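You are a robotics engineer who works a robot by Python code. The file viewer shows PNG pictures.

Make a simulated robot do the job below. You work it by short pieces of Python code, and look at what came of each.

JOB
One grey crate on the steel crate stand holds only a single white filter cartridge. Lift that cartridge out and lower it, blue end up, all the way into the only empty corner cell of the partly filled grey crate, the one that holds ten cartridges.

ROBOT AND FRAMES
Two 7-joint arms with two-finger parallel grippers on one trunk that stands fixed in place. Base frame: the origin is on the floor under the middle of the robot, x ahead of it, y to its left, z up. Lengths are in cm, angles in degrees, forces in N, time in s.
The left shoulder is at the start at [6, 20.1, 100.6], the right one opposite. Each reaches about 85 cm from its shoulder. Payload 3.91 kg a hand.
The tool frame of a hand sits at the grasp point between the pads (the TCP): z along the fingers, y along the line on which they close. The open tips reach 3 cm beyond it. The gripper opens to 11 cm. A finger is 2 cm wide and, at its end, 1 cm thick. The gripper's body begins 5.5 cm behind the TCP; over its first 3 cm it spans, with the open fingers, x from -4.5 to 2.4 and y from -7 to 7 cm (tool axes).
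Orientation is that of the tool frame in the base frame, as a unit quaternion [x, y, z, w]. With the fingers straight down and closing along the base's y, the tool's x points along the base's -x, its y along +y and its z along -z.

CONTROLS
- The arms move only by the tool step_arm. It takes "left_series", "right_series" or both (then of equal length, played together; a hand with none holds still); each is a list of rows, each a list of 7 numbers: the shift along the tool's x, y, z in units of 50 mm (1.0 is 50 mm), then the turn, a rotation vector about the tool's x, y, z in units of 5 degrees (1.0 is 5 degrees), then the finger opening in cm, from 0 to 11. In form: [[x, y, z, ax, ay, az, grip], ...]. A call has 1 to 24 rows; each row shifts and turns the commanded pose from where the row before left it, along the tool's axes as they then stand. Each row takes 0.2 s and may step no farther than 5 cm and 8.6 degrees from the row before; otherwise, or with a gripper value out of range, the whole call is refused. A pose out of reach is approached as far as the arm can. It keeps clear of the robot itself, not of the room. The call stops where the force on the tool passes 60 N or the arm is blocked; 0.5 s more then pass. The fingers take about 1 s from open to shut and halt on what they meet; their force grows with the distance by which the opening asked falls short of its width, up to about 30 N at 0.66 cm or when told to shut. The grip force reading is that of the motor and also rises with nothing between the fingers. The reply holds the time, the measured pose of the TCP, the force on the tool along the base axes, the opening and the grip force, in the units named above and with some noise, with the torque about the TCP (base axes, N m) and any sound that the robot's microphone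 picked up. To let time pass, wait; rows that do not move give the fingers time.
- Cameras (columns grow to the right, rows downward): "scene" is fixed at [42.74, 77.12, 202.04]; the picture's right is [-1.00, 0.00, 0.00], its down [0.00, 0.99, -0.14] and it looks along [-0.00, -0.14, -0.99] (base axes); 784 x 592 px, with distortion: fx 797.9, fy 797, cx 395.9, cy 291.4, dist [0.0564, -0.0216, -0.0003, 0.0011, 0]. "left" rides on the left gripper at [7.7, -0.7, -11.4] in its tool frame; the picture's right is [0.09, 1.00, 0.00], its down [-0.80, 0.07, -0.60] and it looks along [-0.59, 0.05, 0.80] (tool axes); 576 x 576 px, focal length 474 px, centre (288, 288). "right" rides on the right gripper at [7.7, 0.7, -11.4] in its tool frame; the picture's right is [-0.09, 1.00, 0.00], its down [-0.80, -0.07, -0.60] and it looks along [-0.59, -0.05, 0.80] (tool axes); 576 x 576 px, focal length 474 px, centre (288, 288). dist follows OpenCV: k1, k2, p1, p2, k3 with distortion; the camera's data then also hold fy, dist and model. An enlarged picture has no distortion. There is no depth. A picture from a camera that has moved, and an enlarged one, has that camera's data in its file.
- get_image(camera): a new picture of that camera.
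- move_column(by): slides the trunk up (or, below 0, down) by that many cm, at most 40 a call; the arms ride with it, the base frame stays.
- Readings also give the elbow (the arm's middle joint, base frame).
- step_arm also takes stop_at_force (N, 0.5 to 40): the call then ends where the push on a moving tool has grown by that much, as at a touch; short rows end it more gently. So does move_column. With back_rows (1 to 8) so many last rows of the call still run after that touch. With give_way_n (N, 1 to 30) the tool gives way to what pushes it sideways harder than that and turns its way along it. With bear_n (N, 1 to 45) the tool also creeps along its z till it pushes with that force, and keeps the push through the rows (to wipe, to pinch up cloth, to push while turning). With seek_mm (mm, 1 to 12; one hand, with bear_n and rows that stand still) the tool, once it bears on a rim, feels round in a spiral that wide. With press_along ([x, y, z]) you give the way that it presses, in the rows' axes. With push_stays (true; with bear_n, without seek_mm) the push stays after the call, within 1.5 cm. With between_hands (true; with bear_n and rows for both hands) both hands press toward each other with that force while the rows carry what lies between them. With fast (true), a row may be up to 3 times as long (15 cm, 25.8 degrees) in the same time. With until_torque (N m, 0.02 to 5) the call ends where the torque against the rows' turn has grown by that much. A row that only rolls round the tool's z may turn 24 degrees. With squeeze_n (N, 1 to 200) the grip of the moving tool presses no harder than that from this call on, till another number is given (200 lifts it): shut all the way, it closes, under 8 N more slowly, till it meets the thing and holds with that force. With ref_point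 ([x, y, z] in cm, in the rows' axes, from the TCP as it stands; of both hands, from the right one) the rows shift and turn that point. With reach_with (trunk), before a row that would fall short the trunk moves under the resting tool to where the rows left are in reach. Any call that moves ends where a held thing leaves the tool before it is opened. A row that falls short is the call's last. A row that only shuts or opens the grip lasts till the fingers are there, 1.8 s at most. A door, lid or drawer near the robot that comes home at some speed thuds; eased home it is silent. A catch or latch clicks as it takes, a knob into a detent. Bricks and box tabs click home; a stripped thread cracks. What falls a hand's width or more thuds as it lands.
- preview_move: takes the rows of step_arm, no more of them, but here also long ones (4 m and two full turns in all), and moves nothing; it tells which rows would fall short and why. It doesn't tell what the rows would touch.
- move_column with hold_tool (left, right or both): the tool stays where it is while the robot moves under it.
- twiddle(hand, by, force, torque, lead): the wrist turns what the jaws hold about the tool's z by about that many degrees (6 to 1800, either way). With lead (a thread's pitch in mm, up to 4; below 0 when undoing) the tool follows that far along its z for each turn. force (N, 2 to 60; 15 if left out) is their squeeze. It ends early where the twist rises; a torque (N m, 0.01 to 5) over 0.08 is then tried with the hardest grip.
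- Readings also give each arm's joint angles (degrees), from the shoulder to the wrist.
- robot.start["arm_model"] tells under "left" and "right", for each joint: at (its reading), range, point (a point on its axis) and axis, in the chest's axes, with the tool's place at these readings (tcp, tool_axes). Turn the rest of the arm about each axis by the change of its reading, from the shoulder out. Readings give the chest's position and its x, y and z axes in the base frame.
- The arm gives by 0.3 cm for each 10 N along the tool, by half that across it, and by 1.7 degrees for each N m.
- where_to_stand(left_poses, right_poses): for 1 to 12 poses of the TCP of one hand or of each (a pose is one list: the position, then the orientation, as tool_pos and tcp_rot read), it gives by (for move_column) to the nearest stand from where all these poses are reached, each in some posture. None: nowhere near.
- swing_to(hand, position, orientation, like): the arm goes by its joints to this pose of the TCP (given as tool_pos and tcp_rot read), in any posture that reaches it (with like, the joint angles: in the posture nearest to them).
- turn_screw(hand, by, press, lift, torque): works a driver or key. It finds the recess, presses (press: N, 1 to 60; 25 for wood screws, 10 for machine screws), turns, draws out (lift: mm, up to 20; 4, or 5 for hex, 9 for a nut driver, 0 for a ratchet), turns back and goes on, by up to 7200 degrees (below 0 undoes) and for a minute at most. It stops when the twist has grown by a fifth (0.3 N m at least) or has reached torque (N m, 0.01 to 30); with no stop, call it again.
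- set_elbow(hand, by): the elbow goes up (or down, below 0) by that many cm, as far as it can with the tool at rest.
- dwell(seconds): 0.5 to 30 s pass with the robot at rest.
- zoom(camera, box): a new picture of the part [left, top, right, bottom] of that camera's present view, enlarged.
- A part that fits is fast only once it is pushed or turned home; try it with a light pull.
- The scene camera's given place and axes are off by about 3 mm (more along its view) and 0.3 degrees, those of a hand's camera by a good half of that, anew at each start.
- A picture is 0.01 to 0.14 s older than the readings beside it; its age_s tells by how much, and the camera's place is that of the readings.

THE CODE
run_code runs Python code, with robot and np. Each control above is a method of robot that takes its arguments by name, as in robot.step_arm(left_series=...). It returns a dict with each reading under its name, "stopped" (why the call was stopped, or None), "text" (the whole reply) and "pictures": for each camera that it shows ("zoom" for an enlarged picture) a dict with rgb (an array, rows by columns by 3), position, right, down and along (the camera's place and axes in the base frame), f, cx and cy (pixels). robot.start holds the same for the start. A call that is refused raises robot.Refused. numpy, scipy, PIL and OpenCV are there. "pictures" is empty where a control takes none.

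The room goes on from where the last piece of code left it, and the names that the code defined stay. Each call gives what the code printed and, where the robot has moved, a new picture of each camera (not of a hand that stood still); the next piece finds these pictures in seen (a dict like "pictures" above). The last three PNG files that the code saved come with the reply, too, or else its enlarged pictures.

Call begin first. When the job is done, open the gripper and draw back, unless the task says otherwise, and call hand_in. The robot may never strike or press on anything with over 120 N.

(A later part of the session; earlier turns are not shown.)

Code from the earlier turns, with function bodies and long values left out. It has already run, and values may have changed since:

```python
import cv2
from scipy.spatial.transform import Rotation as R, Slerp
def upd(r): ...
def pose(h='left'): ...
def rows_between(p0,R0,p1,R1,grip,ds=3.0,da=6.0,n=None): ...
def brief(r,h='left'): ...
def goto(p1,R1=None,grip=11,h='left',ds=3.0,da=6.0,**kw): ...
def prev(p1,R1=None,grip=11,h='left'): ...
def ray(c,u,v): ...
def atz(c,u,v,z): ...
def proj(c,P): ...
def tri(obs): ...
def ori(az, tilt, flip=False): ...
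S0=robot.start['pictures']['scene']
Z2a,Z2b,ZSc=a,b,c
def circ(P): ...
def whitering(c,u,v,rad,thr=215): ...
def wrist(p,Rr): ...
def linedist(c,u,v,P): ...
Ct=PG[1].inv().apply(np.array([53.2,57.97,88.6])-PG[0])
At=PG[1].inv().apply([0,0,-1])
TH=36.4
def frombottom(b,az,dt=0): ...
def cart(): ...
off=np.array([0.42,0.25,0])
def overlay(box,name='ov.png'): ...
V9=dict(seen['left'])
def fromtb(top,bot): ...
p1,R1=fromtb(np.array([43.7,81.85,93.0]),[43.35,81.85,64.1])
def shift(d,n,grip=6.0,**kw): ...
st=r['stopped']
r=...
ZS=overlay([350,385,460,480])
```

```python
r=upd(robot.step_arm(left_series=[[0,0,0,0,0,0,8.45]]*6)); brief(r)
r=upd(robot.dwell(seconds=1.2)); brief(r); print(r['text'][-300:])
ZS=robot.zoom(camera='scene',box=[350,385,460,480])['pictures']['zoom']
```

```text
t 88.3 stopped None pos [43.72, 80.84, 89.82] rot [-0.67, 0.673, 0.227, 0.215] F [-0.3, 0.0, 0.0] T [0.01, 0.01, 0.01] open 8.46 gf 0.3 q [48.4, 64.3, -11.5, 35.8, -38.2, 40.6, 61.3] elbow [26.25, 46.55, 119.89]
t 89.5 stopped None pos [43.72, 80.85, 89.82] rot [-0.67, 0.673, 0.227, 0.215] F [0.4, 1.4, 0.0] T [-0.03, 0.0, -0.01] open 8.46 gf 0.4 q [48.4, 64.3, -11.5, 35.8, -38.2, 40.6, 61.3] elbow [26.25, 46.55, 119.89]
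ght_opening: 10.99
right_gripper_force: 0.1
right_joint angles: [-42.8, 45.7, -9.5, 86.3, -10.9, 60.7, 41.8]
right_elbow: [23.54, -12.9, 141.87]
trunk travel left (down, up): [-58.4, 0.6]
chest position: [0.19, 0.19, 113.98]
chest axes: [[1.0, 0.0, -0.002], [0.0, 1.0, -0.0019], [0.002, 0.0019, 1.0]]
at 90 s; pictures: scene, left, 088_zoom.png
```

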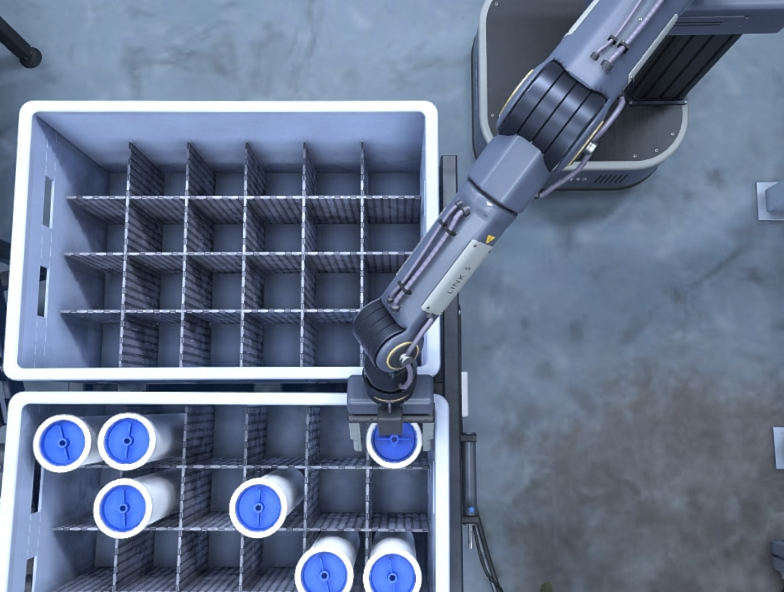

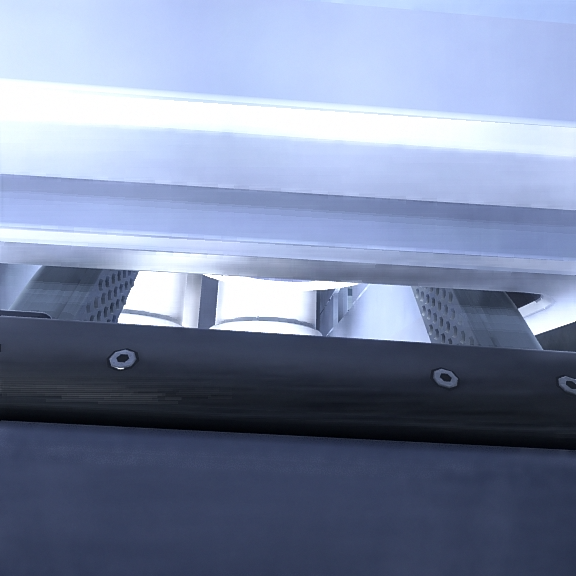

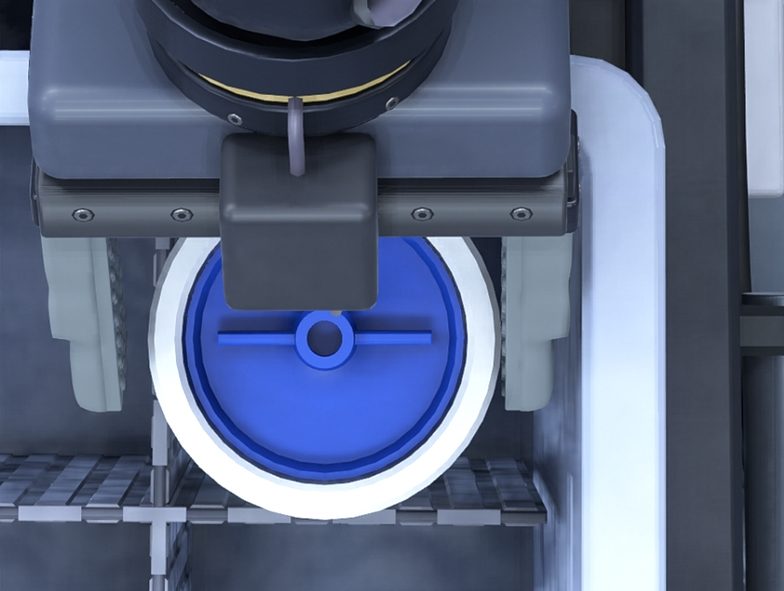

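```python
r=shift([0,0,3],12,grip=8.45,stop_at_force=4)
if not r['stopped']:
    r=shift([0,0,9],12,grip=8.45,stop_at_force=4)
if not r['stopped']:
    r=goto([40,72,114],ori(70,30),grip=11,ds=2,da=3)
    r=goto([27,64,120],ori(35,8),grip=11,ds=2,da=4)
    r=upd(robot.dwell(seconds=1.5)); brief(r)
ZS=robot.zoom(camera='scene',box=[290,370,470,540])['pictures']['zoom']
```

```text
t 92.4 stopped None pos [43.76, 80.85, 92.84] rot [-0.669, 0.673, 0.228, 0.216] F [0.1, 0.9, -0.4] T [-0.03, -0.02, -0.04] open 8.46 gf 0.1 q [47.6, 60.7, -11.2, 37.5, -37.6, 42.3, 59.9] elbow [25.92, 46.26, 122.1]
t 96.3 stopped None pos [43.87, 81.02, 101.83] rot [-0.669, 0.673, 0.228, 0.216] F [-0.5, -0.8, 0.0] T [0.02, 0.0, 0.0] open 8.46 gf 0.1 q [46.1, 52.8, -9.9, 36.9, -35.4, 49.9, 54.0] elbow [24.66, 45.46, 126.21]
t 98.4 stopped None pos [40.05, 71.96, 114.02] rot [-0.555, 0.791, 0.148, 0.211] F [-0.5, 0.3, 0.6] T [0.01, -0.02, 0.01] open 10.96 gf 0.1 q [47.4, 24.1, -0.5, 65.0, -28.9, 49.3, 31.2] elbow [15.53, 40.38, 139.78]
t 101.0 stopped None pos [26.8, 64.0, 119.95] rot [-0.302, 0.951, 0.02, 0.066] F [-0.4, -0.3, -0.6] T [-0.01, -0.03, -0.01] open 10.96 gf 0.2 q [64.0, 8.4, 6.2, 71.0, -8.1, 76.3, -23.8] elbow [8.21, 35.7, 143.82]
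t 102.5 stopped None pos [26.83, 64.03, 119.98] rot [-0.302, 0.951, 0.02, 0.066] F [1.0, -0.2, -0.2] T [-0.01, 0.01, -0.05] open 10.96 gf 0.1 q [64.0, 8.4, 6.3, 70.8, -8.1, 76.3, -23.8] elbow [8.21, 35.7, 143.82]
at 102 s; pictures: scene, left, 095_zoom.png
```

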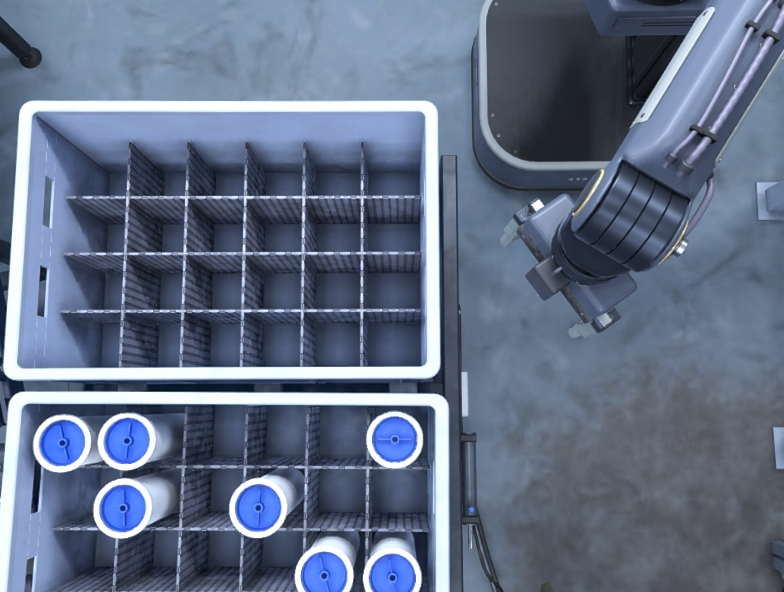

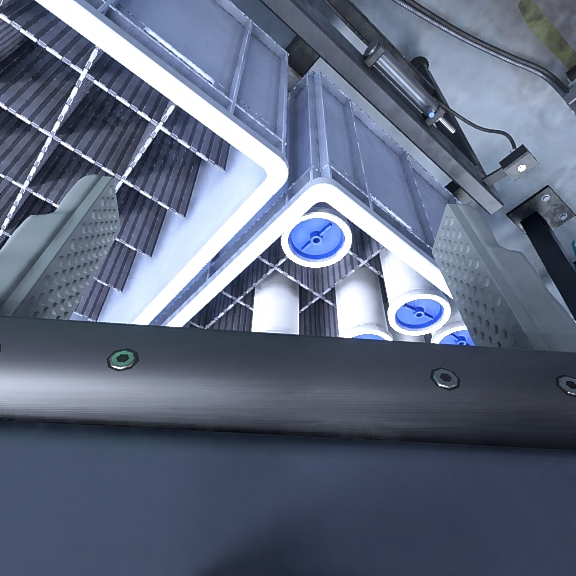

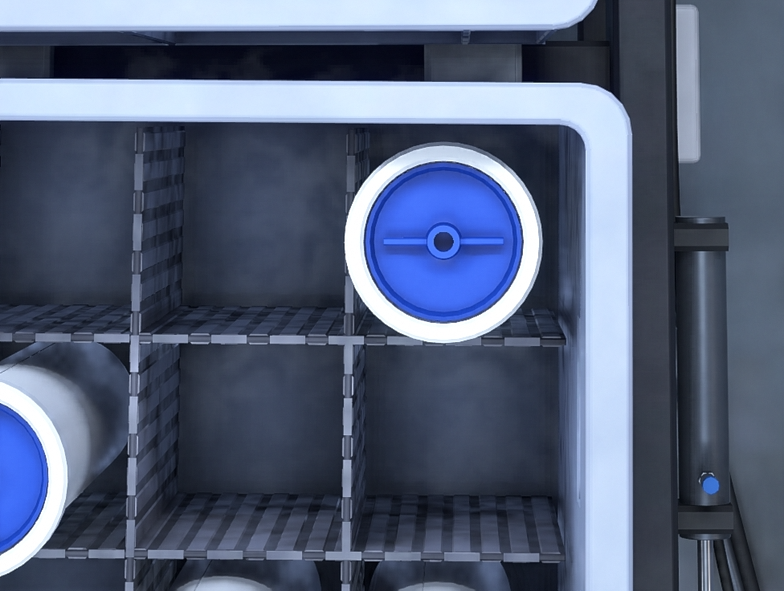

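```python
Vf=seen['left']; Sf=seen['scene']
print('placed',tri([(ZS,443,241),(Vf,316,239)]))
print('neighbour',tri([(Sf,393,577),(Vf,418,314)]))
for n,uv in [('placed',(395,440)),('other',(259,507))]: print(n,atz(Sf,*uv,89.2))
g0=cv2.cvtColor(S0['rgb'],cv2.COLOR_RGB2GRAY).astype(np.float32); g1=cv2.cvtColor(Sf['rgb'],cv2.COLOR_RGB2GRAY).astype(np.float32)
print('target crate shift px',cv2.phaseCorrelate(g0[388:592,0:350].copy(),g1[388:592,0:350].copy()))
print('source crate shift px',cv2.phaseCorrelate(g0[95:385,0:290].copy(),g1[95:385,0:290].copy()))
```

```text
placed (array([43.05, 81.43, 88.83]), [0.18, 0.18])
neighbour (array([43.44, 99.7 , 88.83]), [0.29, 0.29])
placed [42.88 81.67 89.2 ]
other [61.52 90.59 89.2 ]
target crate shift px ((-0.005667689641995821, 0.005737612050850771), 0.9884716616245944)
source crate shift px ((0.003300073769452183, 0.011971513922503618), 0.9904168060143789)
at 102 s; pictures: none, as the robot has not moved
```

Request:
hand_in()

```text
Handed in.
```

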